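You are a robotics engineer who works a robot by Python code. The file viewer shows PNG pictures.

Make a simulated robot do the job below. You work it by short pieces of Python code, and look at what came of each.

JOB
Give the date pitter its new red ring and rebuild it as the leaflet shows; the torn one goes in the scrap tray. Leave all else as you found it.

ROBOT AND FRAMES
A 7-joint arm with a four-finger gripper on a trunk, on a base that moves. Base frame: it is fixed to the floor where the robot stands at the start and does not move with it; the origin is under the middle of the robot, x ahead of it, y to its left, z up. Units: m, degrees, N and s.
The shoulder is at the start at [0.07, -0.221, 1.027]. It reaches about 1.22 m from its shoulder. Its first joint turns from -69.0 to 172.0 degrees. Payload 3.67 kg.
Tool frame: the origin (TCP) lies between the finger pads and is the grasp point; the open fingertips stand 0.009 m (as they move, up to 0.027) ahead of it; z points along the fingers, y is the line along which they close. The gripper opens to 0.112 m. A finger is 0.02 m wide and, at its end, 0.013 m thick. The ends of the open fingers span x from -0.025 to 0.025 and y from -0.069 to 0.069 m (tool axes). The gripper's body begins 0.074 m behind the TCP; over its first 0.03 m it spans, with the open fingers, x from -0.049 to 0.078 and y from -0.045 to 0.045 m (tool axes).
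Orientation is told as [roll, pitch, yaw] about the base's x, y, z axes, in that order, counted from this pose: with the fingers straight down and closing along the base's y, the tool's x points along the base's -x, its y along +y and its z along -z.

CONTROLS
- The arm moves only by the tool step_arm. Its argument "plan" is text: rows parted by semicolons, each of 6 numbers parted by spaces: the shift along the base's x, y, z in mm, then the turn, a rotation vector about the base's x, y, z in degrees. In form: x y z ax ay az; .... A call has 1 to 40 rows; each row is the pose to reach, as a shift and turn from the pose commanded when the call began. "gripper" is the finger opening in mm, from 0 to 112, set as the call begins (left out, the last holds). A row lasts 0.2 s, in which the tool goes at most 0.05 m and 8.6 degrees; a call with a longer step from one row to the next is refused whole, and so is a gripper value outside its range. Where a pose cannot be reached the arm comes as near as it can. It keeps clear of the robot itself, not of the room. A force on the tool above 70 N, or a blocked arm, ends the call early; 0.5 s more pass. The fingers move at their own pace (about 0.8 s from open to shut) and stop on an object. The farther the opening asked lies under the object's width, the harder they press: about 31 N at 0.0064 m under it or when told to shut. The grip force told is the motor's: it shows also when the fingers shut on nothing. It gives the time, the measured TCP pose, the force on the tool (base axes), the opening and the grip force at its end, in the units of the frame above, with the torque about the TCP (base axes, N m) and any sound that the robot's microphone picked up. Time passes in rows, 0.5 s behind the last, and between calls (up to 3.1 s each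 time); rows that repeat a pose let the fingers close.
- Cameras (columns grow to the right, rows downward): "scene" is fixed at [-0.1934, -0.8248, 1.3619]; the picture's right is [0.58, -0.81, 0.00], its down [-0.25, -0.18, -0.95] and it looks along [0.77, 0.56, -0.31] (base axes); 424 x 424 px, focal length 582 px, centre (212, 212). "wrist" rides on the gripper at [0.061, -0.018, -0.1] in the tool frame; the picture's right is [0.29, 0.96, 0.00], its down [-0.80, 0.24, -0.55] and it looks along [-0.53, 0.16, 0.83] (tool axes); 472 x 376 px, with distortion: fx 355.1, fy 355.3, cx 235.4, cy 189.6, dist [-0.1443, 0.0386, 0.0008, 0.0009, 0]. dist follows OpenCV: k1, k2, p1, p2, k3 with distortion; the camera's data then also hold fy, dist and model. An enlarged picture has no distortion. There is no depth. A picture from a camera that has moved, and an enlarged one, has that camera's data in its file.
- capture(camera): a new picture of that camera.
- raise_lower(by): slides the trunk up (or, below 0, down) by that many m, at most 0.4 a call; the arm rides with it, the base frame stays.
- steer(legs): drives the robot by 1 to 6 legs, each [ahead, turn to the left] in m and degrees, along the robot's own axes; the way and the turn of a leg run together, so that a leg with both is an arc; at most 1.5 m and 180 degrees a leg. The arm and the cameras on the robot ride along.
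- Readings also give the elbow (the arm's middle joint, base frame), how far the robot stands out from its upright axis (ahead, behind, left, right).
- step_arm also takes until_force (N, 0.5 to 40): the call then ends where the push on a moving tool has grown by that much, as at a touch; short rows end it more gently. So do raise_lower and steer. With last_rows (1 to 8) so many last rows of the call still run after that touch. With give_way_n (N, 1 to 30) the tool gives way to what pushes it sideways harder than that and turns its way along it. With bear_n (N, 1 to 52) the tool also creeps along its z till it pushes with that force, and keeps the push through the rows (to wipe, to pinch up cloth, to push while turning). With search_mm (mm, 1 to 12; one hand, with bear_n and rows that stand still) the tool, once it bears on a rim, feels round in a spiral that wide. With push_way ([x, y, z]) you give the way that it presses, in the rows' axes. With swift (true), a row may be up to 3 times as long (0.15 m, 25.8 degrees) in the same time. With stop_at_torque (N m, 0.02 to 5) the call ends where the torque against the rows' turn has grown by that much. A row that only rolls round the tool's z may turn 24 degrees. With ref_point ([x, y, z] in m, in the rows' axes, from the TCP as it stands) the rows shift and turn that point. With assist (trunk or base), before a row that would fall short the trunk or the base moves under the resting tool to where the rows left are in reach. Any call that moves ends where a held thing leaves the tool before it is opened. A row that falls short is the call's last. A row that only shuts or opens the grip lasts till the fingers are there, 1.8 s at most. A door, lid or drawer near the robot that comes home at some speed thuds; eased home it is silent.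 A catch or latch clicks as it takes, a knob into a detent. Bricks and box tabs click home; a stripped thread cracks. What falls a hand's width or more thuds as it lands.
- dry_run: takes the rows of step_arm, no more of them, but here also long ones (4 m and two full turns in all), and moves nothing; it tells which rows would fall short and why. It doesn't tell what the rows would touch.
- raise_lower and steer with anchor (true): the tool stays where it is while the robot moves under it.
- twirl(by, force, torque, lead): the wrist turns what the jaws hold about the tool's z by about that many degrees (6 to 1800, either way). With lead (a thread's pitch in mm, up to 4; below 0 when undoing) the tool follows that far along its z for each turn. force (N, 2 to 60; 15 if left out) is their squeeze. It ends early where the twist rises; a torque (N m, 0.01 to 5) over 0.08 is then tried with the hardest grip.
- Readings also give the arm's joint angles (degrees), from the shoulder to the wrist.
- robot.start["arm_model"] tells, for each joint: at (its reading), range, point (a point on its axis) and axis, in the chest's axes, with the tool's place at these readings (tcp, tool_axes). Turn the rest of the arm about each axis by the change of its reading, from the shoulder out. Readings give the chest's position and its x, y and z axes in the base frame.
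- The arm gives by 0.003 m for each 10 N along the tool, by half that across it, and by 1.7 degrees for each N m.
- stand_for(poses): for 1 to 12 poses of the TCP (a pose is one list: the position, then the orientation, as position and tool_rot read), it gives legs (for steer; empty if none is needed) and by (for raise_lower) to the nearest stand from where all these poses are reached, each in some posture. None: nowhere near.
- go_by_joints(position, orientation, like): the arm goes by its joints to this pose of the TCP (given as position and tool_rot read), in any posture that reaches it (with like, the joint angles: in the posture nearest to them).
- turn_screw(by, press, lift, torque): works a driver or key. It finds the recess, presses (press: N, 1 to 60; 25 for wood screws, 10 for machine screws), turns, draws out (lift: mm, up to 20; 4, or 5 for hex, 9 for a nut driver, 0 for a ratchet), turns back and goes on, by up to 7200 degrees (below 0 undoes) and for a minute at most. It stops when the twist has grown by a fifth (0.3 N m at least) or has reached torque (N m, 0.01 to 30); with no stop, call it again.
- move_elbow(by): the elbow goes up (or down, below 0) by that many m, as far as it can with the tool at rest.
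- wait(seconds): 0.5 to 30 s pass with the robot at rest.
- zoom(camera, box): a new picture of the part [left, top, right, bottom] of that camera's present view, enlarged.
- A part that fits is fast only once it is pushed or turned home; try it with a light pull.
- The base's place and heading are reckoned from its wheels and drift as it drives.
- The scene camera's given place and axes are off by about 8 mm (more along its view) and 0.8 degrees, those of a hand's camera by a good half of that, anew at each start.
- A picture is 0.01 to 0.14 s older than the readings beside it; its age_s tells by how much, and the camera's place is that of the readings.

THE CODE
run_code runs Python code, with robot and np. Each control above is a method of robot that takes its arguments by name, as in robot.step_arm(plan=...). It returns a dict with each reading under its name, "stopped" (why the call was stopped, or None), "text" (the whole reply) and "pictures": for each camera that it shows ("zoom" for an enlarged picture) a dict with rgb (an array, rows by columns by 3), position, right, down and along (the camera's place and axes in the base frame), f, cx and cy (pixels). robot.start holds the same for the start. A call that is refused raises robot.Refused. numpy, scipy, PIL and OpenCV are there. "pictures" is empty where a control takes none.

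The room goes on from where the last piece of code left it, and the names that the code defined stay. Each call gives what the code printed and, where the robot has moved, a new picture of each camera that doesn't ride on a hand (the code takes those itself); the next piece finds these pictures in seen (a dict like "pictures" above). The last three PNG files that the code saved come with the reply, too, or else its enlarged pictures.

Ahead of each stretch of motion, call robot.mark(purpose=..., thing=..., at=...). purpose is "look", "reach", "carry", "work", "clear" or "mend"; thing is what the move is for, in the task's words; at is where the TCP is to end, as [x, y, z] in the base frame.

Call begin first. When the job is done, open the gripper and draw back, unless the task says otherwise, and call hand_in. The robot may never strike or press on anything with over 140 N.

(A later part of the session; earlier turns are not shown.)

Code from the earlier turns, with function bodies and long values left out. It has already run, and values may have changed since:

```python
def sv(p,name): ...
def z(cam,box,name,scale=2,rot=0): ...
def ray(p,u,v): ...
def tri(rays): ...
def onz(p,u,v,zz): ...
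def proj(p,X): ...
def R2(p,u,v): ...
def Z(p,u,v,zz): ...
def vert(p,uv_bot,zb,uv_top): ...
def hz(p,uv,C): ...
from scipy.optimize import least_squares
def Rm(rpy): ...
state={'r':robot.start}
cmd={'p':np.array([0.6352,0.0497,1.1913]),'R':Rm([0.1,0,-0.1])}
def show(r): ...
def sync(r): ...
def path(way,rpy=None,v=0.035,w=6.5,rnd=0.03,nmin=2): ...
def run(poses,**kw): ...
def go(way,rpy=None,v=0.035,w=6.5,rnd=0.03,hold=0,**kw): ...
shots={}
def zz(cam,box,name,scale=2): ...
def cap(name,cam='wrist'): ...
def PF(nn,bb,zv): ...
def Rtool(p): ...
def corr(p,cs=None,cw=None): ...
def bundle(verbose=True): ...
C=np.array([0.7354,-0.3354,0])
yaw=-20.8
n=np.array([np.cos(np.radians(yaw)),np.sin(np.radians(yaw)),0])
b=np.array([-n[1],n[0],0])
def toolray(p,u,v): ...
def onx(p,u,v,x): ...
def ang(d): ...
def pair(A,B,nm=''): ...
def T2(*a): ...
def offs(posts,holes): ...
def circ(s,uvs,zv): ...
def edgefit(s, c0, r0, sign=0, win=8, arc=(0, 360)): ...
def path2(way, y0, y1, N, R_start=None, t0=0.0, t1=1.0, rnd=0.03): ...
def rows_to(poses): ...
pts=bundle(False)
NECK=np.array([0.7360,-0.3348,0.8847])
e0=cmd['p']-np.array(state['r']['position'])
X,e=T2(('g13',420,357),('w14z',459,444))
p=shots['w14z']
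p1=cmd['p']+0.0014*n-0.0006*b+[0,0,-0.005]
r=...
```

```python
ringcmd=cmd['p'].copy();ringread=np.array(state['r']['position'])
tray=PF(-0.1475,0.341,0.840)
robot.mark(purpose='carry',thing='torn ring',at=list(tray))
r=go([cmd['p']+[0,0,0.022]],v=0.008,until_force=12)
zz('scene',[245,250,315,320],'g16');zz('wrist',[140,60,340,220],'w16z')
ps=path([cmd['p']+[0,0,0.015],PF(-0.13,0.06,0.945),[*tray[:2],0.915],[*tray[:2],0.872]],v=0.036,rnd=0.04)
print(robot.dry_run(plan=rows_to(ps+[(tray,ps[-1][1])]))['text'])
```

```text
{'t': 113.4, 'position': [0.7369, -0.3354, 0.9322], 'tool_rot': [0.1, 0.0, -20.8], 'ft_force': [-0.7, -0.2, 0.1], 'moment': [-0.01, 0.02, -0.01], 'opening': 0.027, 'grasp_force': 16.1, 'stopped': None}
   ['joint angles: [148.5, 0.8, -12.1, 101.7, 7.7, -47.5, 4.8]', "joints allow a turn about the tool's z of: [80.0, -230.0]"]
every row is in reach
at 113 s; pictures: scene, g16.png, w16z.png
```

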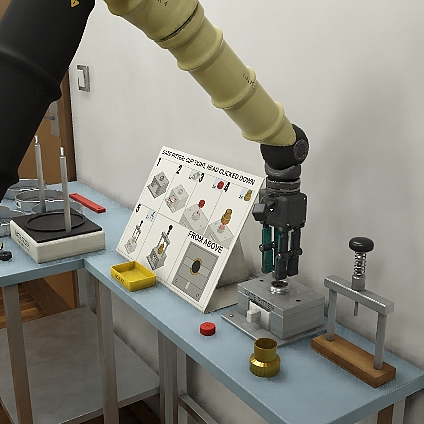

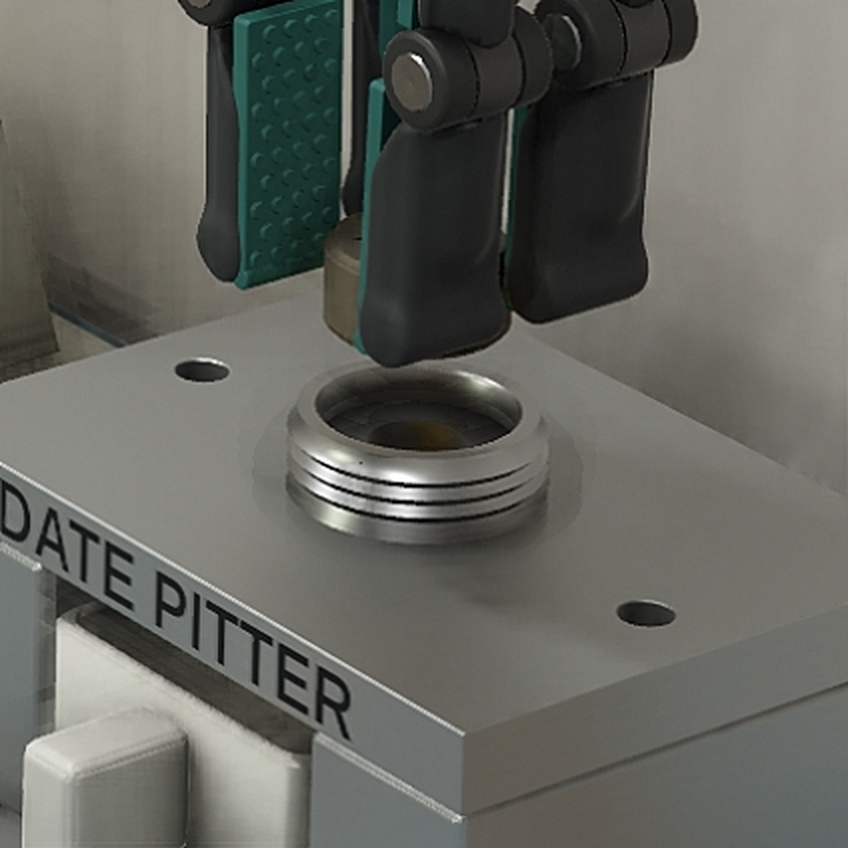

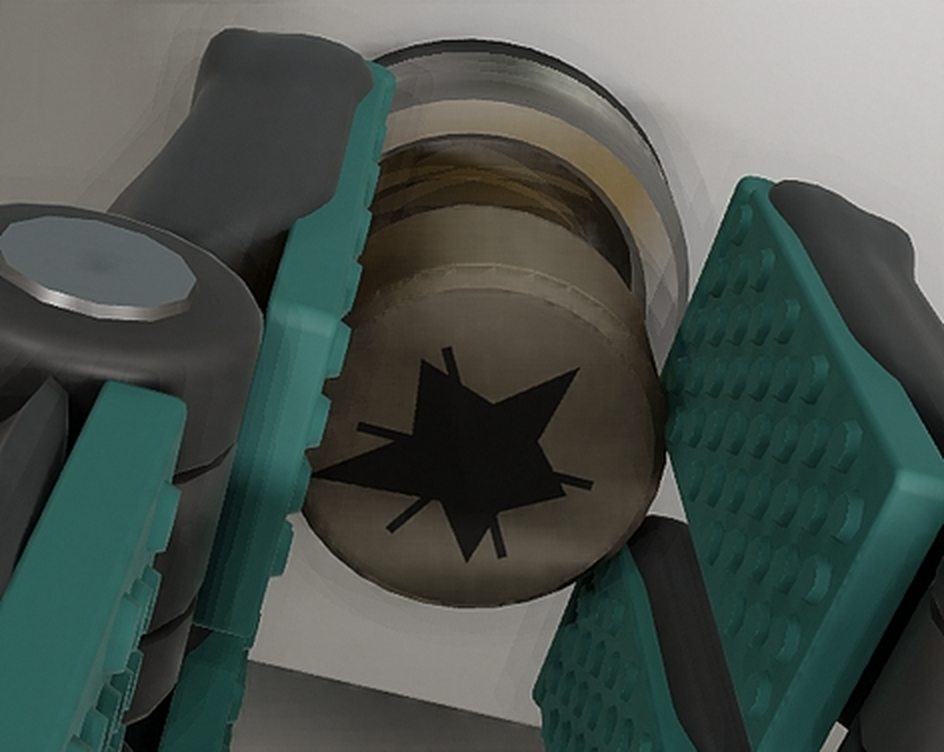

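```python
r=run(ps)
zz('scene',[90,210,190,310],'g17');zz('wrist',[0,0,472,376],'w17u')
```

```text
{'t': 117.3, 'position': [0.7172, 0.0344, 0.8732], 'tool_rot': [0.1, 0.0, -20.8], 'ft_force': [0.6, 0.3, -0.6], 'moment': [0.04, 0.0, 0.02], 'opening': 0.027, 'grasp_force': 16.3, 'stopped': None}
   ['joint angles: [144.8, -12.4, 17.9, 100.0, -0.6, -43.0, 43.0]', "joints allow a turn about the tool's z of: [10.0, -260.0]"]
at 117 s; pictures: scene, g17.png, w17u.png
```

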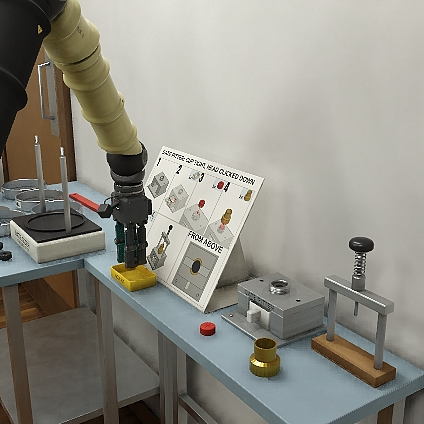

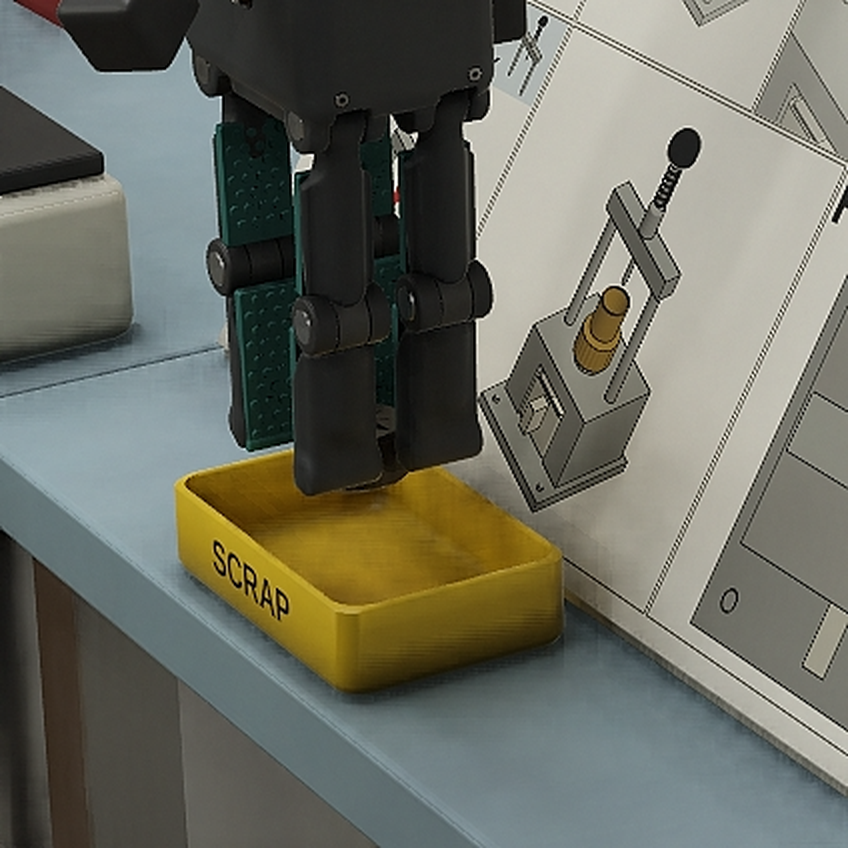

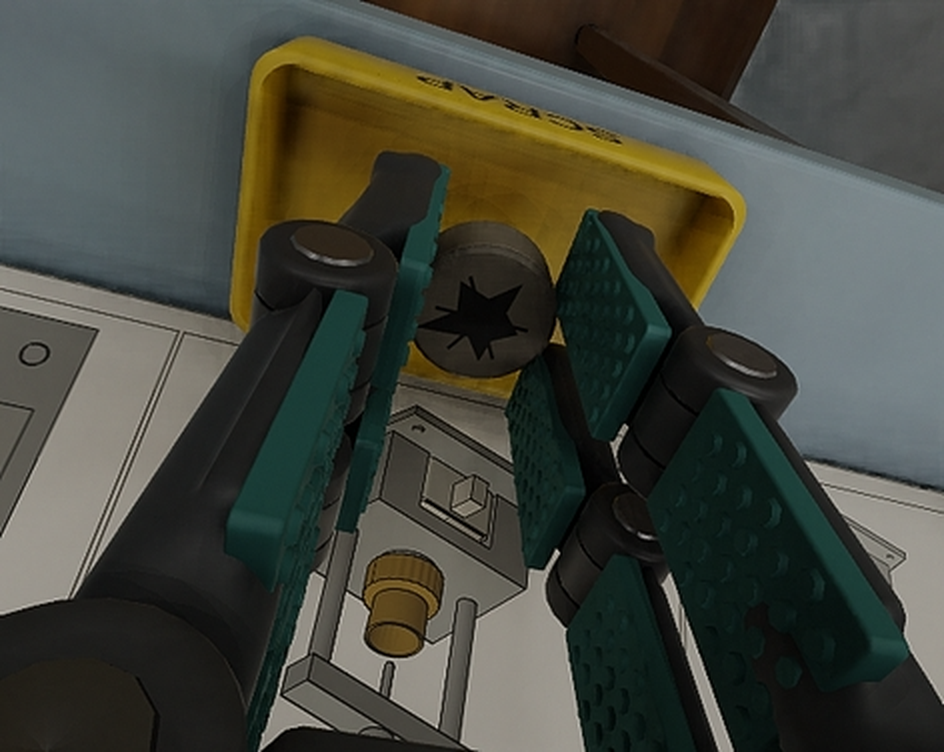

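```python
p=corr(shots['w17u'])
es=[(Z(p,*q,0.826)-p['tcp']) for q in[(400,88),(600,163),(450,385),(252,200),(712,265)]]
print([(round(e@n,4),round(e@b,4)) for e in es])
fr=(es[0]@n+es[1]@n)/2;bk=es[2]@n;print(fr,bk)
sh=float(np.clip((fr+bk)/2,-0.003,0.003))
p1=cmd['p']+sh*n
r=run([(p1+[0,0,-h/1000],cmd['R']) for h in[5,10,15,20,25,29,32,34,36,38]],until_force=3)
zz('scene',[90,210,190,310],'g18')
```

```text
[(np.float64(-0.0323), np.float64(-0.0242)), (np.float64(-0.0298), np.float64(0.0199)), (np.float64(0.0344), np.float64(0.0042)), (np.float64(-0.0011), np.float64(-0.0504)), (np.float64(-0.0154), np.float64(0.0542))]
-0.031048997651899078 0.034442609926368856
{'t': 120.0, 'position': [0.7194, 0.0348, 0.8369], 'tool_rot': [0.0, 0.0, -20.8], 'ft_force': [-0.2, -0.4, 1.8], 'moment': [-0.02, 0.05, 0.02], 'opening': 0.0269, 'grasp_force': 16.3, 'stopped': "stopped in row 10: the force on the tool changed by as much as was asked; the commanded pose now lies on the row's line, as far along as the tool got"}
   ['joint angles: [142.0, -13.3, 17.2, 100.0, -0.7, -40.1, 42.9]', "joints allow a turn about the tool's z of: [0.0, -260.0]", "stopped in row 10: the force on the tool changed by as much as was asked; the commanded pose now lies on the row's line, as far along as the tool got"]
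at 120 s; pictures: scene, g18.png
```

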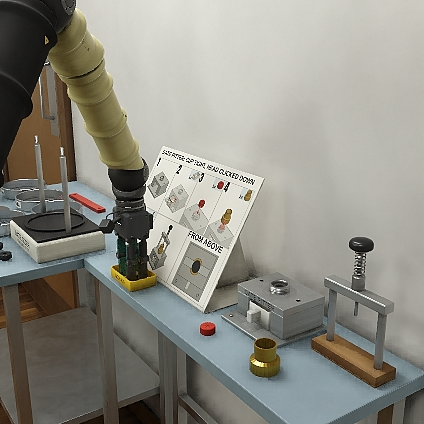

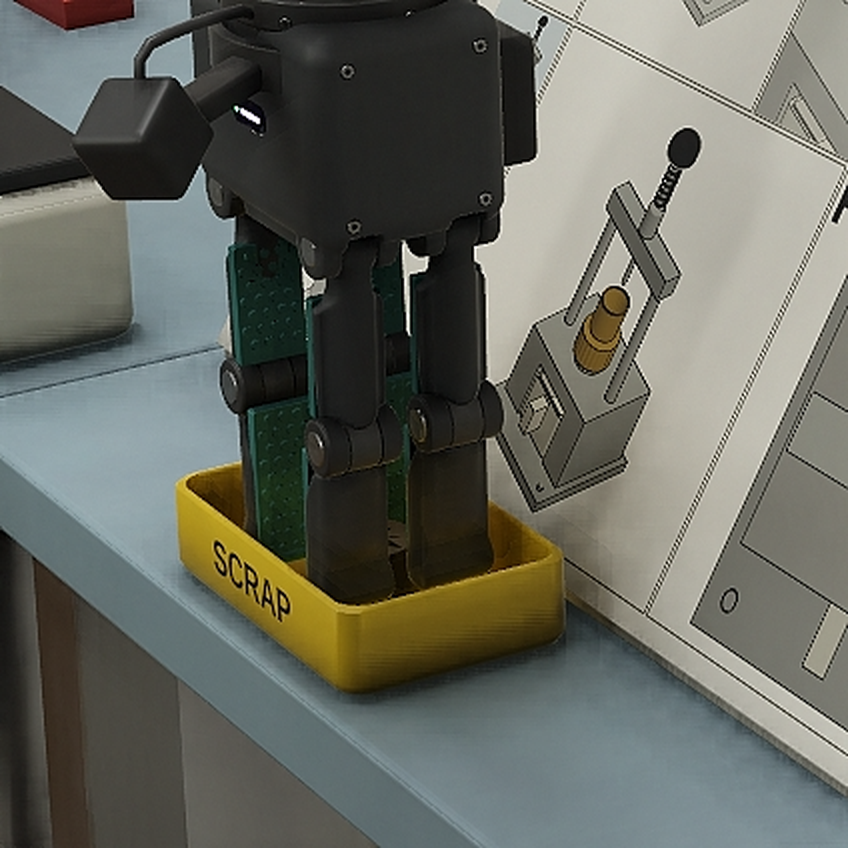

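```python
cmd['R']=Rm([0,0,yaw])
robot.mark(purpose='clear',thing='torn ring',at=list(cmd['p']+[0,0,0.05]))
r=run([(cmd['p'],cmd['R'])],gripper=44)
RG=pts['ring'].copy()
robot.mark(purpose='reach',thing='new red ring',at=[RG[0],RG[1],0.836])
r=go([[*cmd['p'][:2],0.895],[RG[0],RG[1],0.895],[RG[0],RG[1],0.858]],v=0.035,rnd=0.025)
zz('scene',[170,275,245,350],'g19');zz('wrist',[140,60,340,220],'w19z');zz('scene',[100,245,170,315],'s19')
```

```text
{'t': 120.7, 'position': [0.7195, 0.0347, 0.8367], 'tool_rot': [0.1, 0.0, -20.8], 'ft_force': [-0.6, -0.1, 0.0], 'moment': [-0.01, 0.01, -0.03], 'opening': 0.0439, 'grasp_force': 0.0, 'stopped': None}
   ['mean force: [0.22, 0.04, 0.17]', 'joint angles: [142.0, -13.2, 17.2, 100.0, -0.7, -40.1, 42.9]', "joints allow a turn about the tool's z of: [0.0, -260.0]"]
{'t': 123.8, 'position': [0.6229, -0.245, 0.8575], 'tool_rot': [0.1, 0.1, -20.8], 'ft_force': [0.4, 0.3, 0.4], 'moment': [-0.01, 0.0, 0.02], 'opening': 0.0439, 'grasp_force': 0.0, 'stopped': None}
   ['joint angles: [152.4, 6.0, 1.0, 121.0, -10.7, -31.9, 28.0]', "joints allow a turn about the tool's z of: [100.0, -250.0]"]
at 124 s; pictures: scene, g19.png, w19z.png, s19.png
```

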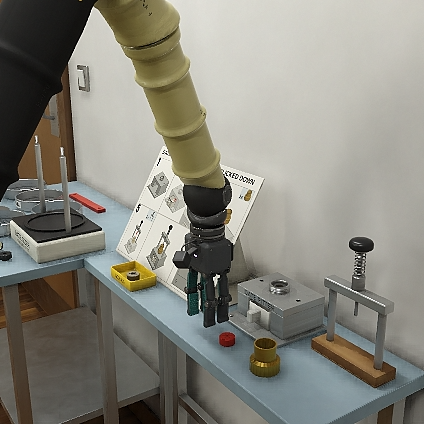

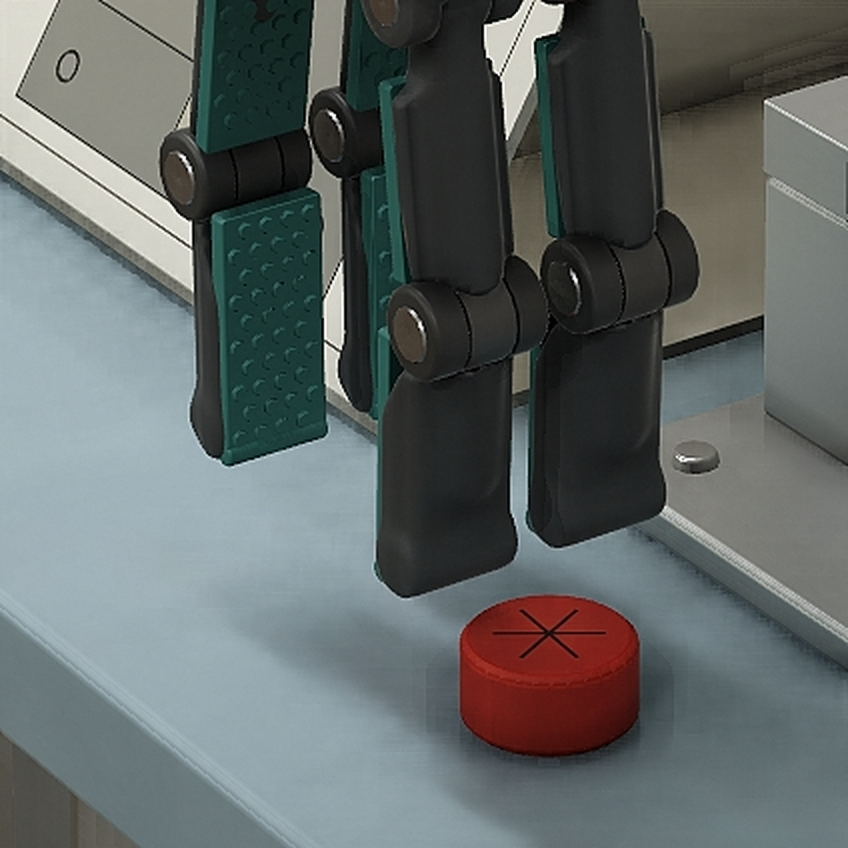

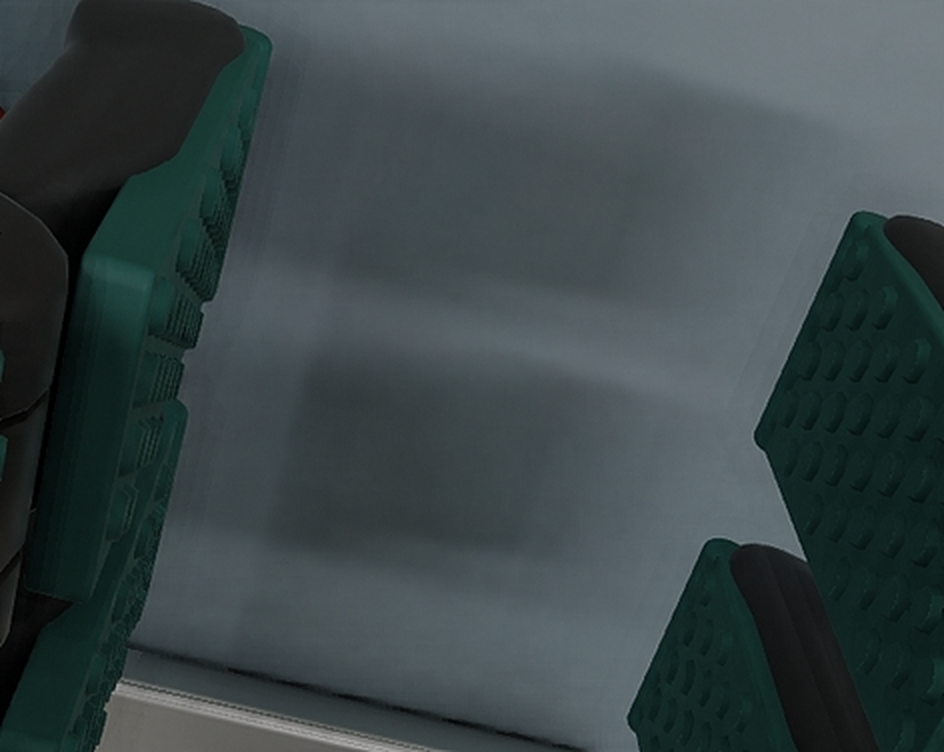

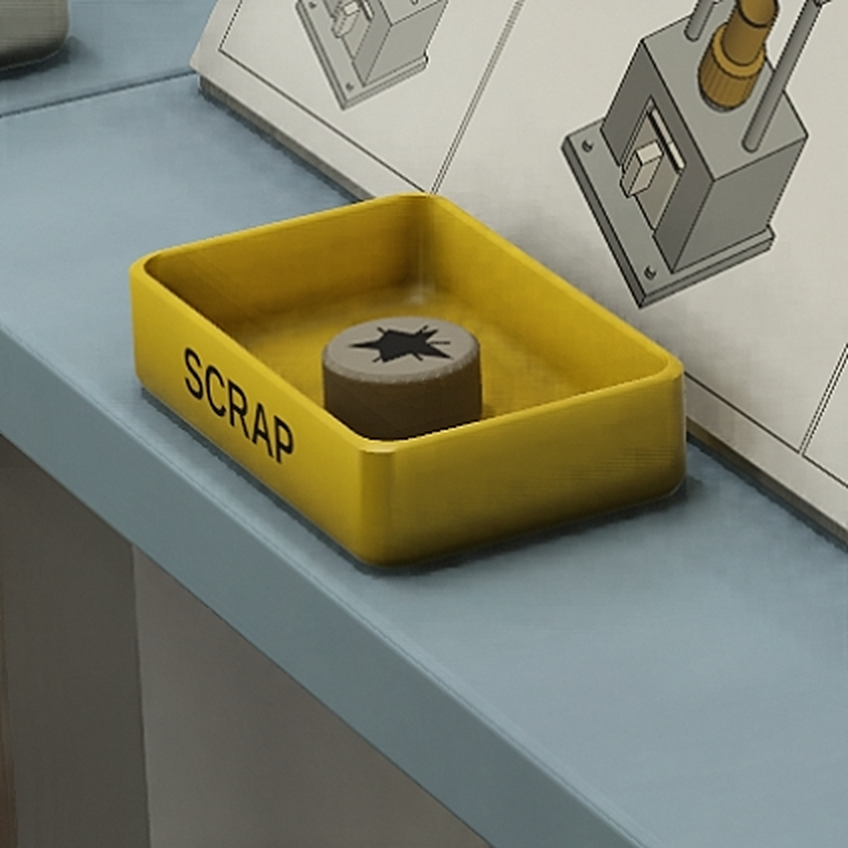

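```python
RG2=Z(corr(shots['g19']),549,633,RG[2]);print(RG2,(RG2-RG)@n,(RG2-RG)@b,(RG2-C)@n,(RG2-C)@b, Z(corr(shots['pR']),430,385,RG[2]))
zz('scene',[195,265,330,400],'s20');zz('wrist',[0,0,472,376],'w20u')
```

```text
[ 0.61821434 -0.27266864  0.81620972] 0.0049339723326516935 -0.029064368186532418 -0.13182451053031127 0.01702944423923511 [ 0.62401129 -0.24372765  0.81620972]
at 124 s; pictures: s20.png, w20u.png
```

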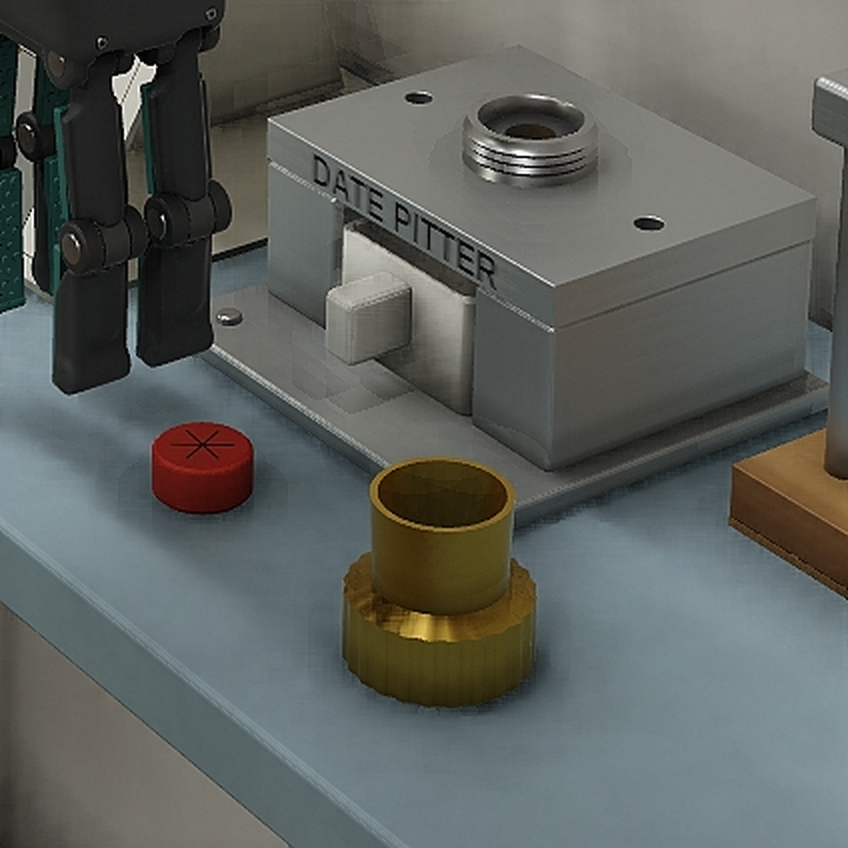

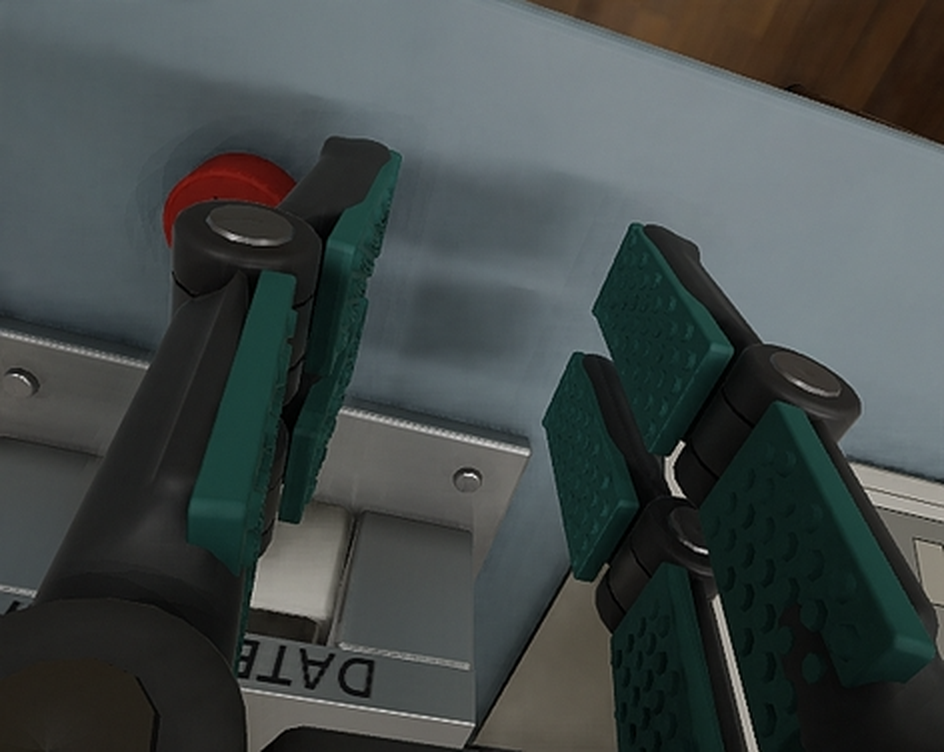

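```python
print(Z(corr(shots['s20']),203,445,RG[2]))
zz('scene',[190,295,265,370],'s21');zz('wrist',[60,50,200,160],'w21z')
```

```text
[ 0.61262188 -0.29615621  0.81620972]
at 124 s; pictures: s21.png, w21z.png
```

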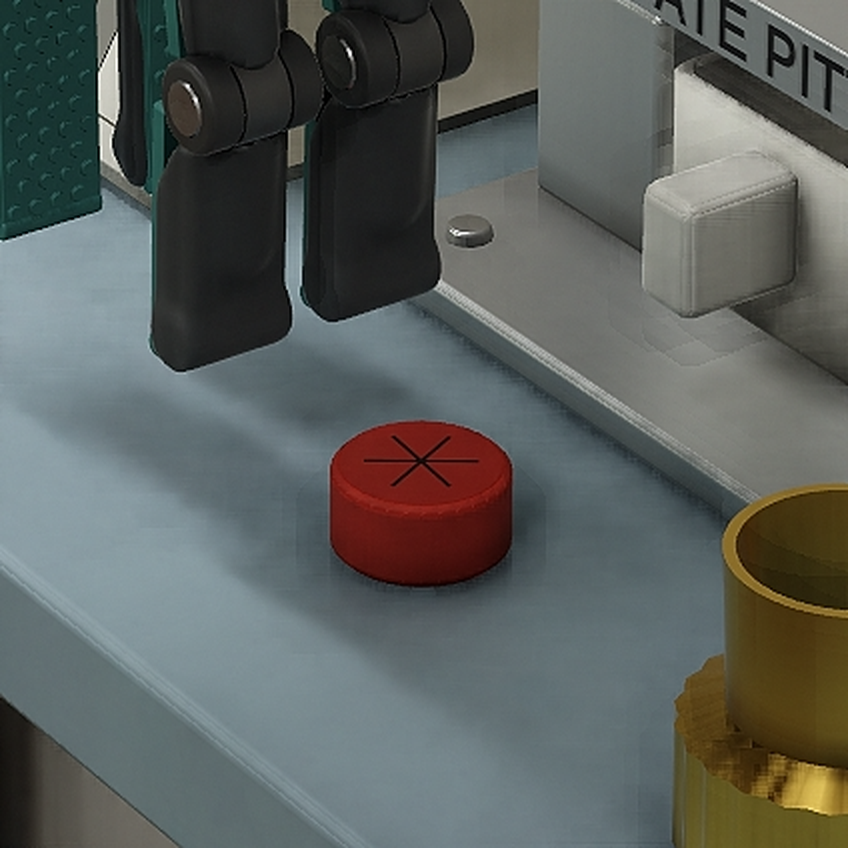

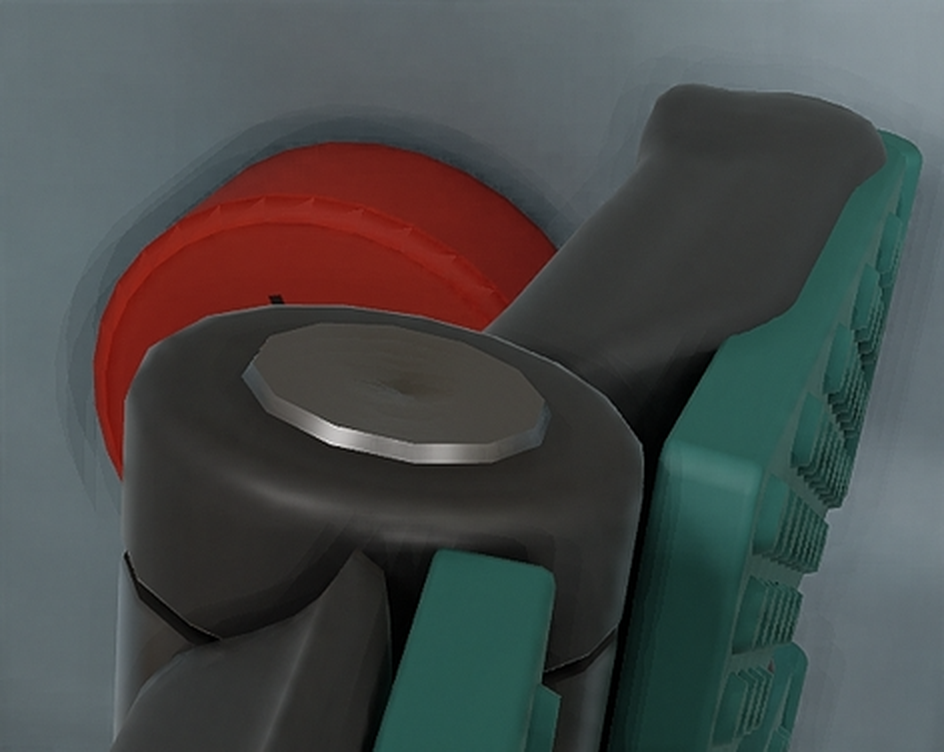

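```python
RG2=Z(corr(shots['s21']),421,461,RG[2]);print(RG2)
e0=cmd['p']-np.array(state['r']['position']);print(e0)
robot.mark(purpose='reach',thing='new red ring',at=[RG2[0],RG2[1],0.836])
r=go([[RG2[0]+0.0008,RG2[1]+0.0005,0.858],[RG2[0]+0.0008,RG2[1]+0.0005,0.848]],v=0.02,rnd=0.005)
zz('scene',[190,295,265,370],'g22');zz('wrist',[140,60,340,220],'w22z')
```

```text
[ 0.61279837 -0.29584985  0.81620972]
[0.00102289 0.00125357 0.0005    ]
{'t': 125.4, 'position': [0.6133, -0.2965, 0.848], 'tool_rot': [0.1, 0.0, -20.8], 'ft_force': [-1.0, -0.2, 0.0], 'moment': [0.01, -0.02, -0.01], 'opening': 0.0439, 'grasp_force': 0.0, 'stopped': None}
   ['joint angles: [152.5, 9.3, -3.4, 122.0, -13.0, -30.5, 24.7]', "joints allow a turn about the tool's z of: [120.0, -240.0]"]
at 125 s; pictures: scene, g22.png, w22z.png
```

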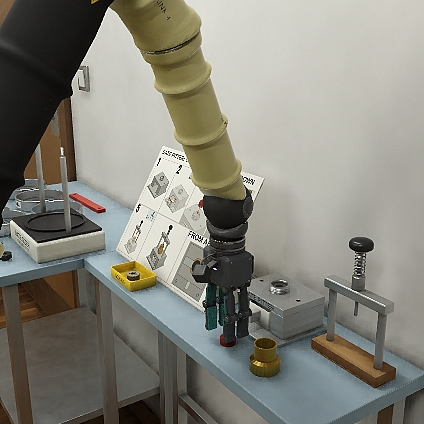

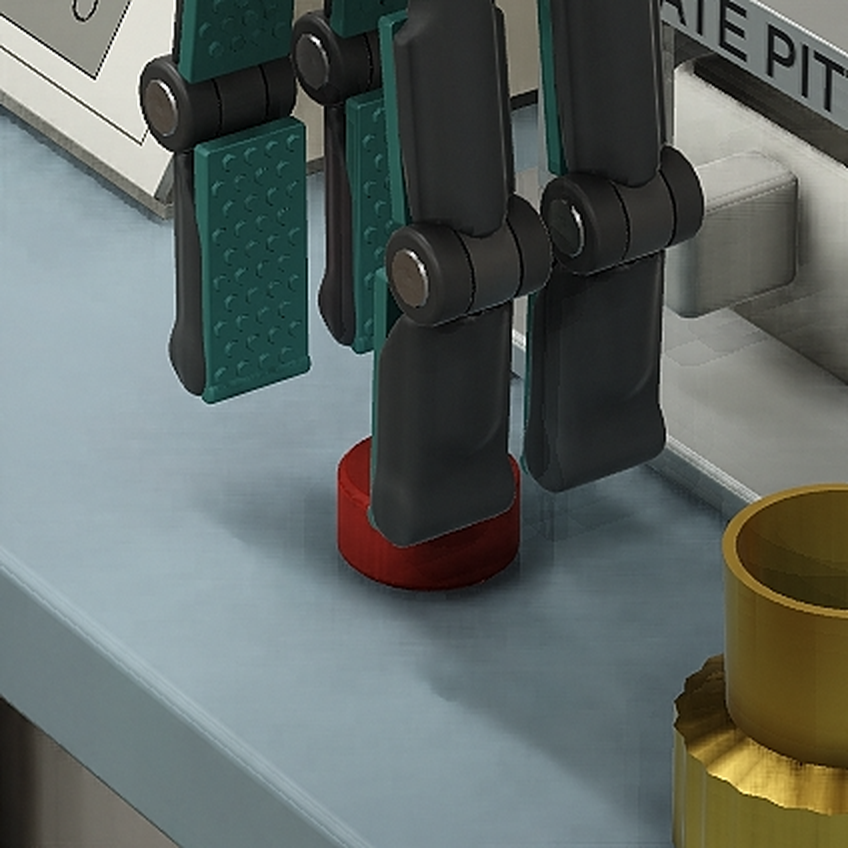

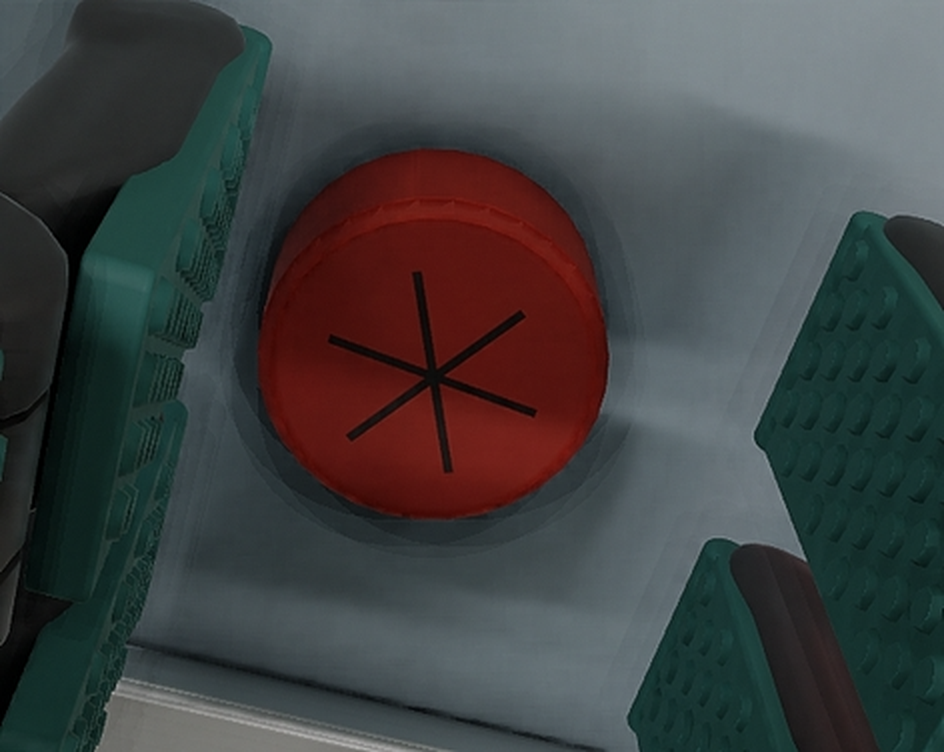

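```python
X,e=T2(('g22',429,466),('w22z',433,376));print(X,e)
Ts=[T2(('g22',*a),('w22z',*c))[0] for a,c in[((209,403),(862,212)),((310,369),(755,438)),((358,352),(710,540))]]
for t in Ts:print(t.round(4),((t-X)@n).round(4),((t-X)@b).round(4))
p=shots['w22z'];Xw=Z(corr(p),433,376,X[2]);print((Xw-p['tcp'])@n,(Xw-p['tcp'])@b, Xw-p['tcp'])
tz=np.mean([t[2] for t in Ts]);dn=-((Ts[1]+Ts[2])/2-X)@n;db=(Xw-p['tcp'])@b+0.0003;dz=(X[2]-0.0070)-tz;print(dn,db,dz)
assert abs(dn)<0.005 and abs(db)<0.005 and -0.018<dz<-0.006
r=go([cmd['p']+dn*n+db*b+[0,0,dz]],v=0.006,until_force=4)
if not r['stopped']:
    r=run([(cmd['p'],cmd['R'])],gripper=23)
zz('scene',[190,295,265,370],'g23');zz('wrist',[140,60,340,220],'w23z')
```

```text
[ 0.61204505 -0.29755639  0.81604853] [np.float64(0.00033354894740001036), np.float64(0.0003335489473999943)]
[ 0.5973 -0.2644  0.8239] -0.0256 0.0258
[ 0.6154 -0.2719  0.8243] -0.006 0.0252
[ 0.6245 -0.2753  0.8244] 0.0038 0.0252
-0.0011391758182060369 -0.0013244766374683802 [-0.00153526 -0.00083363 -0.03195147]
0.0011215479938545066 -0.0010244766374683802 -0.015132069430406903
{'t': 126.6, 'position': [0.6151, -0.2967, 0.8318], 'tool_rot': [0.0, 0.1, -20.8], 'ft_force': [-0.6, -0.1, 0.0], 'moment': [0.0, 0.05, 0.02], 'opening': 0.0439, 'grasp_force': 0.2, 'stopped': None}
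   ['joint angles: [150.7, 9.8, -3.2, 121.8, -14.2, -29.2, 25.7]', "joints allow a turn about the tool's z of: [120.0, -240.0]"]
{'t': 127.5, 'position': [0.6151, -0.2962, 0.8337], 'tool_rot': [0.1, 0.1, -20.8], 'ft_force': [0.6, 0.7, 1.0], 'moment': [0.02, -0.02, 0.03], 'opening': 0.0275, 'grasp_force': 16.9, 'stopped': None}
   ['mean force: [-0.2, -0.11, 0.11]', 'joint angles: [150.8, 9.8, -3.1, 121.8, -14.2, -29.2, 25.7]', "joints allow a turn about the tool's z of: [120.0, -240.0]"]
at 128 s; pictures: scene, g23.png, w23z.png
```

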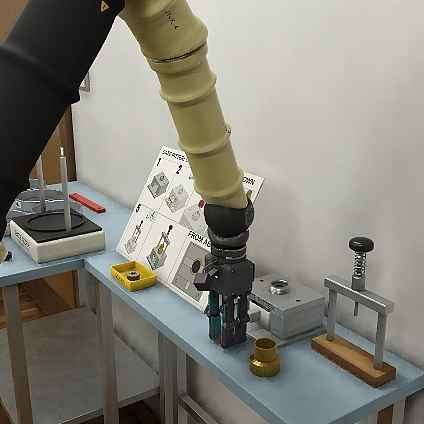

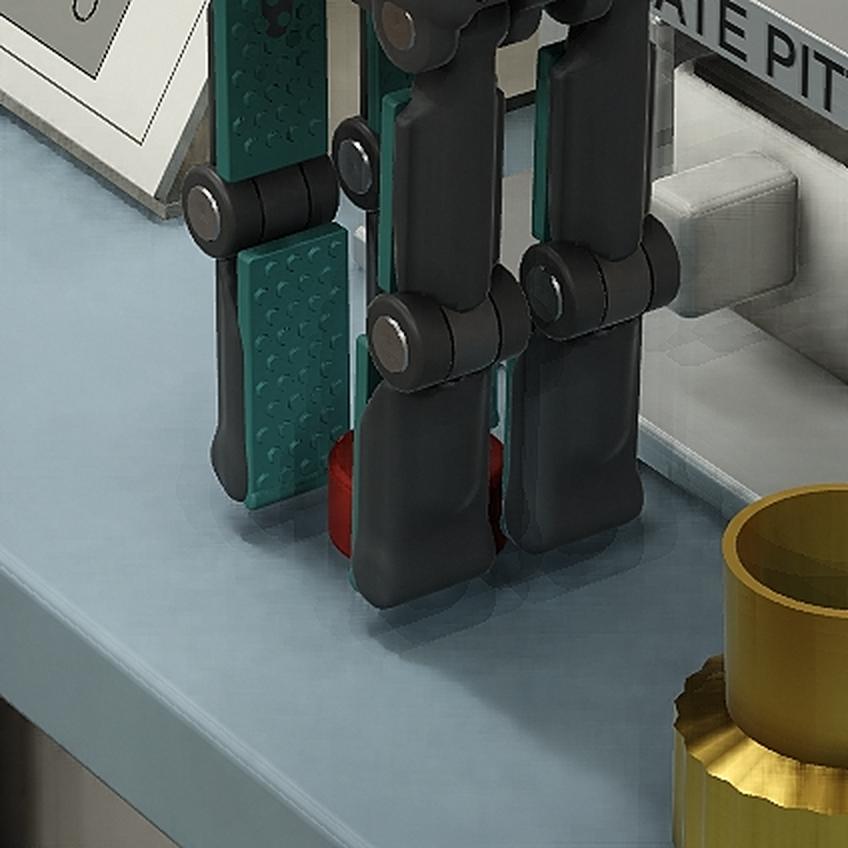

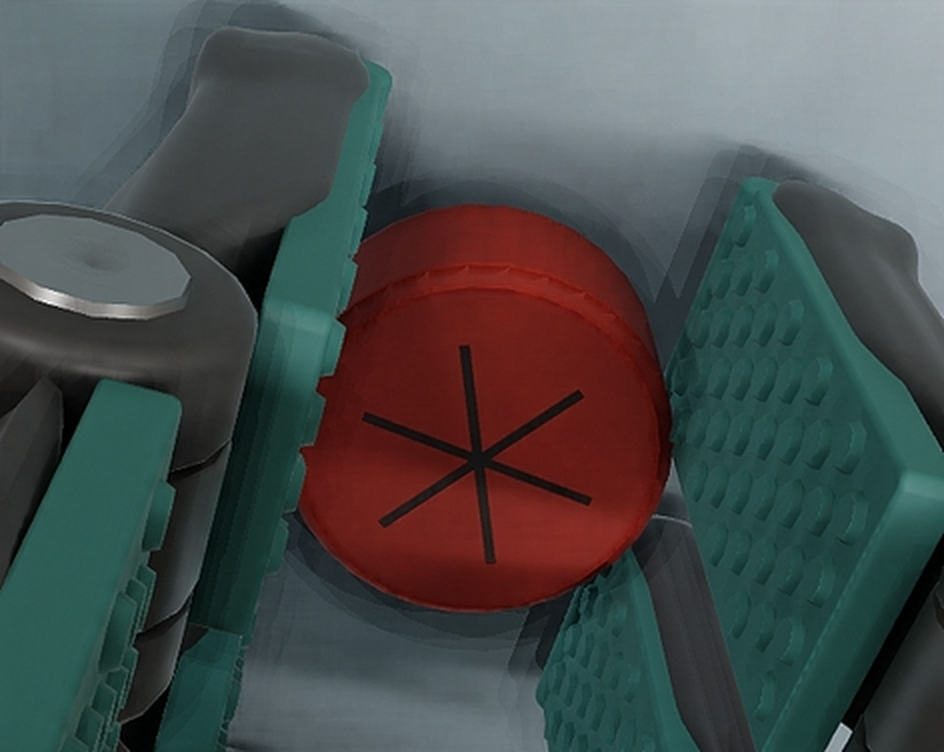

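```python
robot.mark(purpose='carry',thing='new red ring',at=[0.7365,-0.335,0.912])
tg=np.array([0.7372,-0.3348,0.927])
r=go([[*cmd['p'][:2],0.948],[*tg[:2],0.948],tg],v=0.03,rnd=0.025)
zz('scene',[245,250,315,320],'g24');zz('wrist',[140,60,340,220],'w24z')
```

```text
{'t': 130.1, 'position': [0.7371, -0.3359, 0.9279], 'tool_rot': [0.1, 0.1, -20.8], 'ft_force': [0.2, 0.0, 0.1], 'moment': [-0.02, -0.02, 0.0], 'opening': 0.0275, 'grasp_force': 17.8, 'stopped': None}
   ['joint angles: [149.5, 12.2, -2.1, 101.8, -12.7, -47.7, 21.4]', "joints allow a turn about the tool's z of: [130.0, -230.0]"]
at 130 s; pictures: scene, g24.png, w24z.png
```

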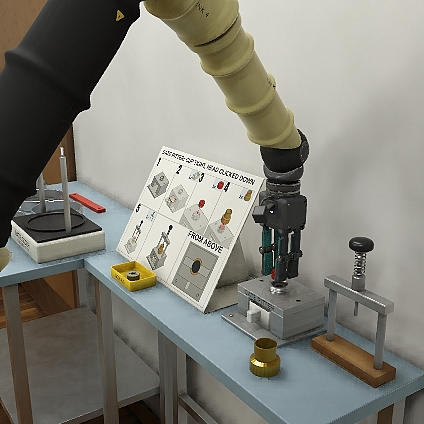

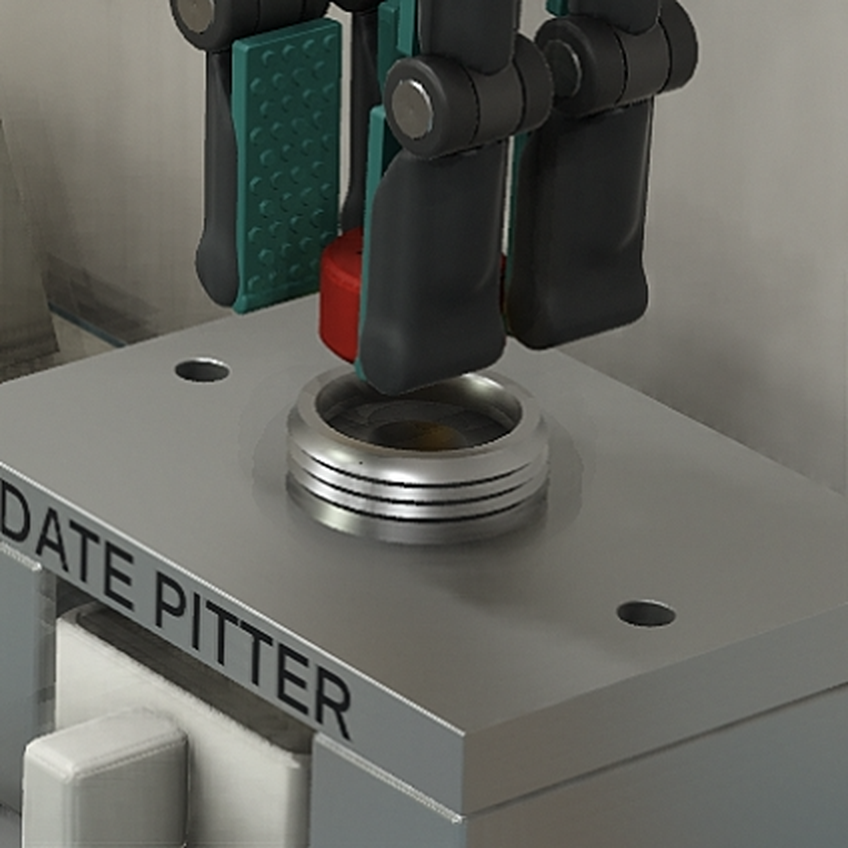

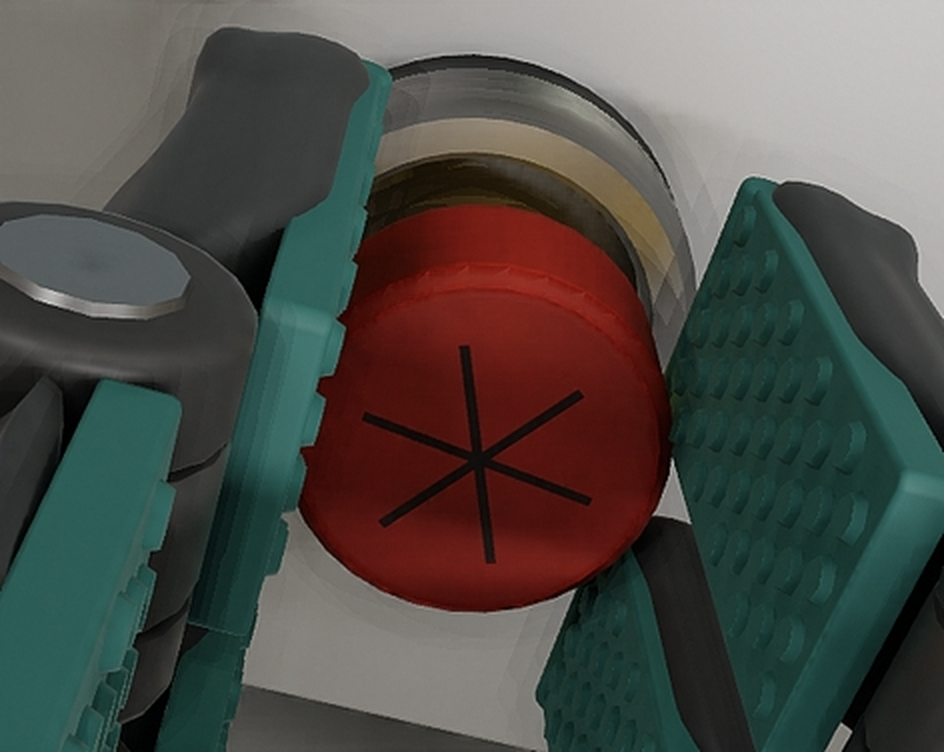

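```python
X,e=T2(('g24',414,262),('w24z',477,460));print(X,e)
Xw=Z(corr(shots['w24z']),477,460,X[2])
P=np.array([Z(corr(shots['w24z']),*q,0.8847) for q in[(380,176),(420,158),(470,152),(520,158),(560,173),(620,230),(645,290)]])
f=least_squares(lambda c:np.linalg.norm(P[:,:2]-c,axis=1)-0.0165,NECK[:2]);print('neck wrist',f.x,np.abs(f.fun).max(),'ring wrist',Xw)
Ns=Z(corr(shots['g24']),419,411,0.8847);Xs=Z(corr(shots['g24']),414,262,X[2]);print(Ns,Xs)
dw=np.r_[f.x-Xw[:2],0];ds=Ns-Xs;ds[2]=0;print('wrist',dw@n,dw@b,'scene',ds@n,ds@b)
```

```text
[ 0.73427639 -0.33436199  0.91102036] [np.float64(0.00011441816904056594), np.float64(0.00011441816904067278)]
neck wrist [ 0.73566973 -0.33502037] 0.00023159629813094412 ring wrist [ 0.73436099 -0.33444971  0.91102036]
[ 0.73597247 -0.33518257  0.8847    ] [ 0.73413661 -0.3343152   0.91102036]
wrist 0.0014260874436834413 -6.872256843827117e-05 scene 0.0020242172233159448 -0.0001589116909239696
at 130 s; pictures: none, as the robot has not moved
```

```python
p1=cmd['p']+0.0015*n
r=run([(p1+[0,0,-h/1000],cmd['R']) for h in[3,6,9,11,13,15,16.5,18,19.5]],until_force=3)
zz('scene',[245,250,315,320],'g25');zz('wrist',[140,60,340,220],'w25z')
```

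```text
{'t': 132.1, 'position': [0.7398, -0.3351, 0.9137], 'tool_rot': [0.1, 0.1, -20.8], 'ft_force': [-0.4, -0.9, -1.4], 'moment': [0.03, 0.01, 0.01], 'opening': 0.0275, 'grasp_force': 17.3, 'stopped': "stopped in row 7: the force on the tool changed by as much as was asked; the commanded pose now lies on the row's line, as far along as the tool got"}
   ['joint angles: [148.4, 12.2, -2.1, 101.9, -12.7, -46.5, 21.4]', "joints allow a turn about the tool's z of: [140.0, -230.0]", "stopped in row 7: the force on the tool changed by as much as was asked; the commanded pose now lies on the row's line, as far along as the tool got"]
at 132 s; pictures: scene, g25.png, w25z.png
```

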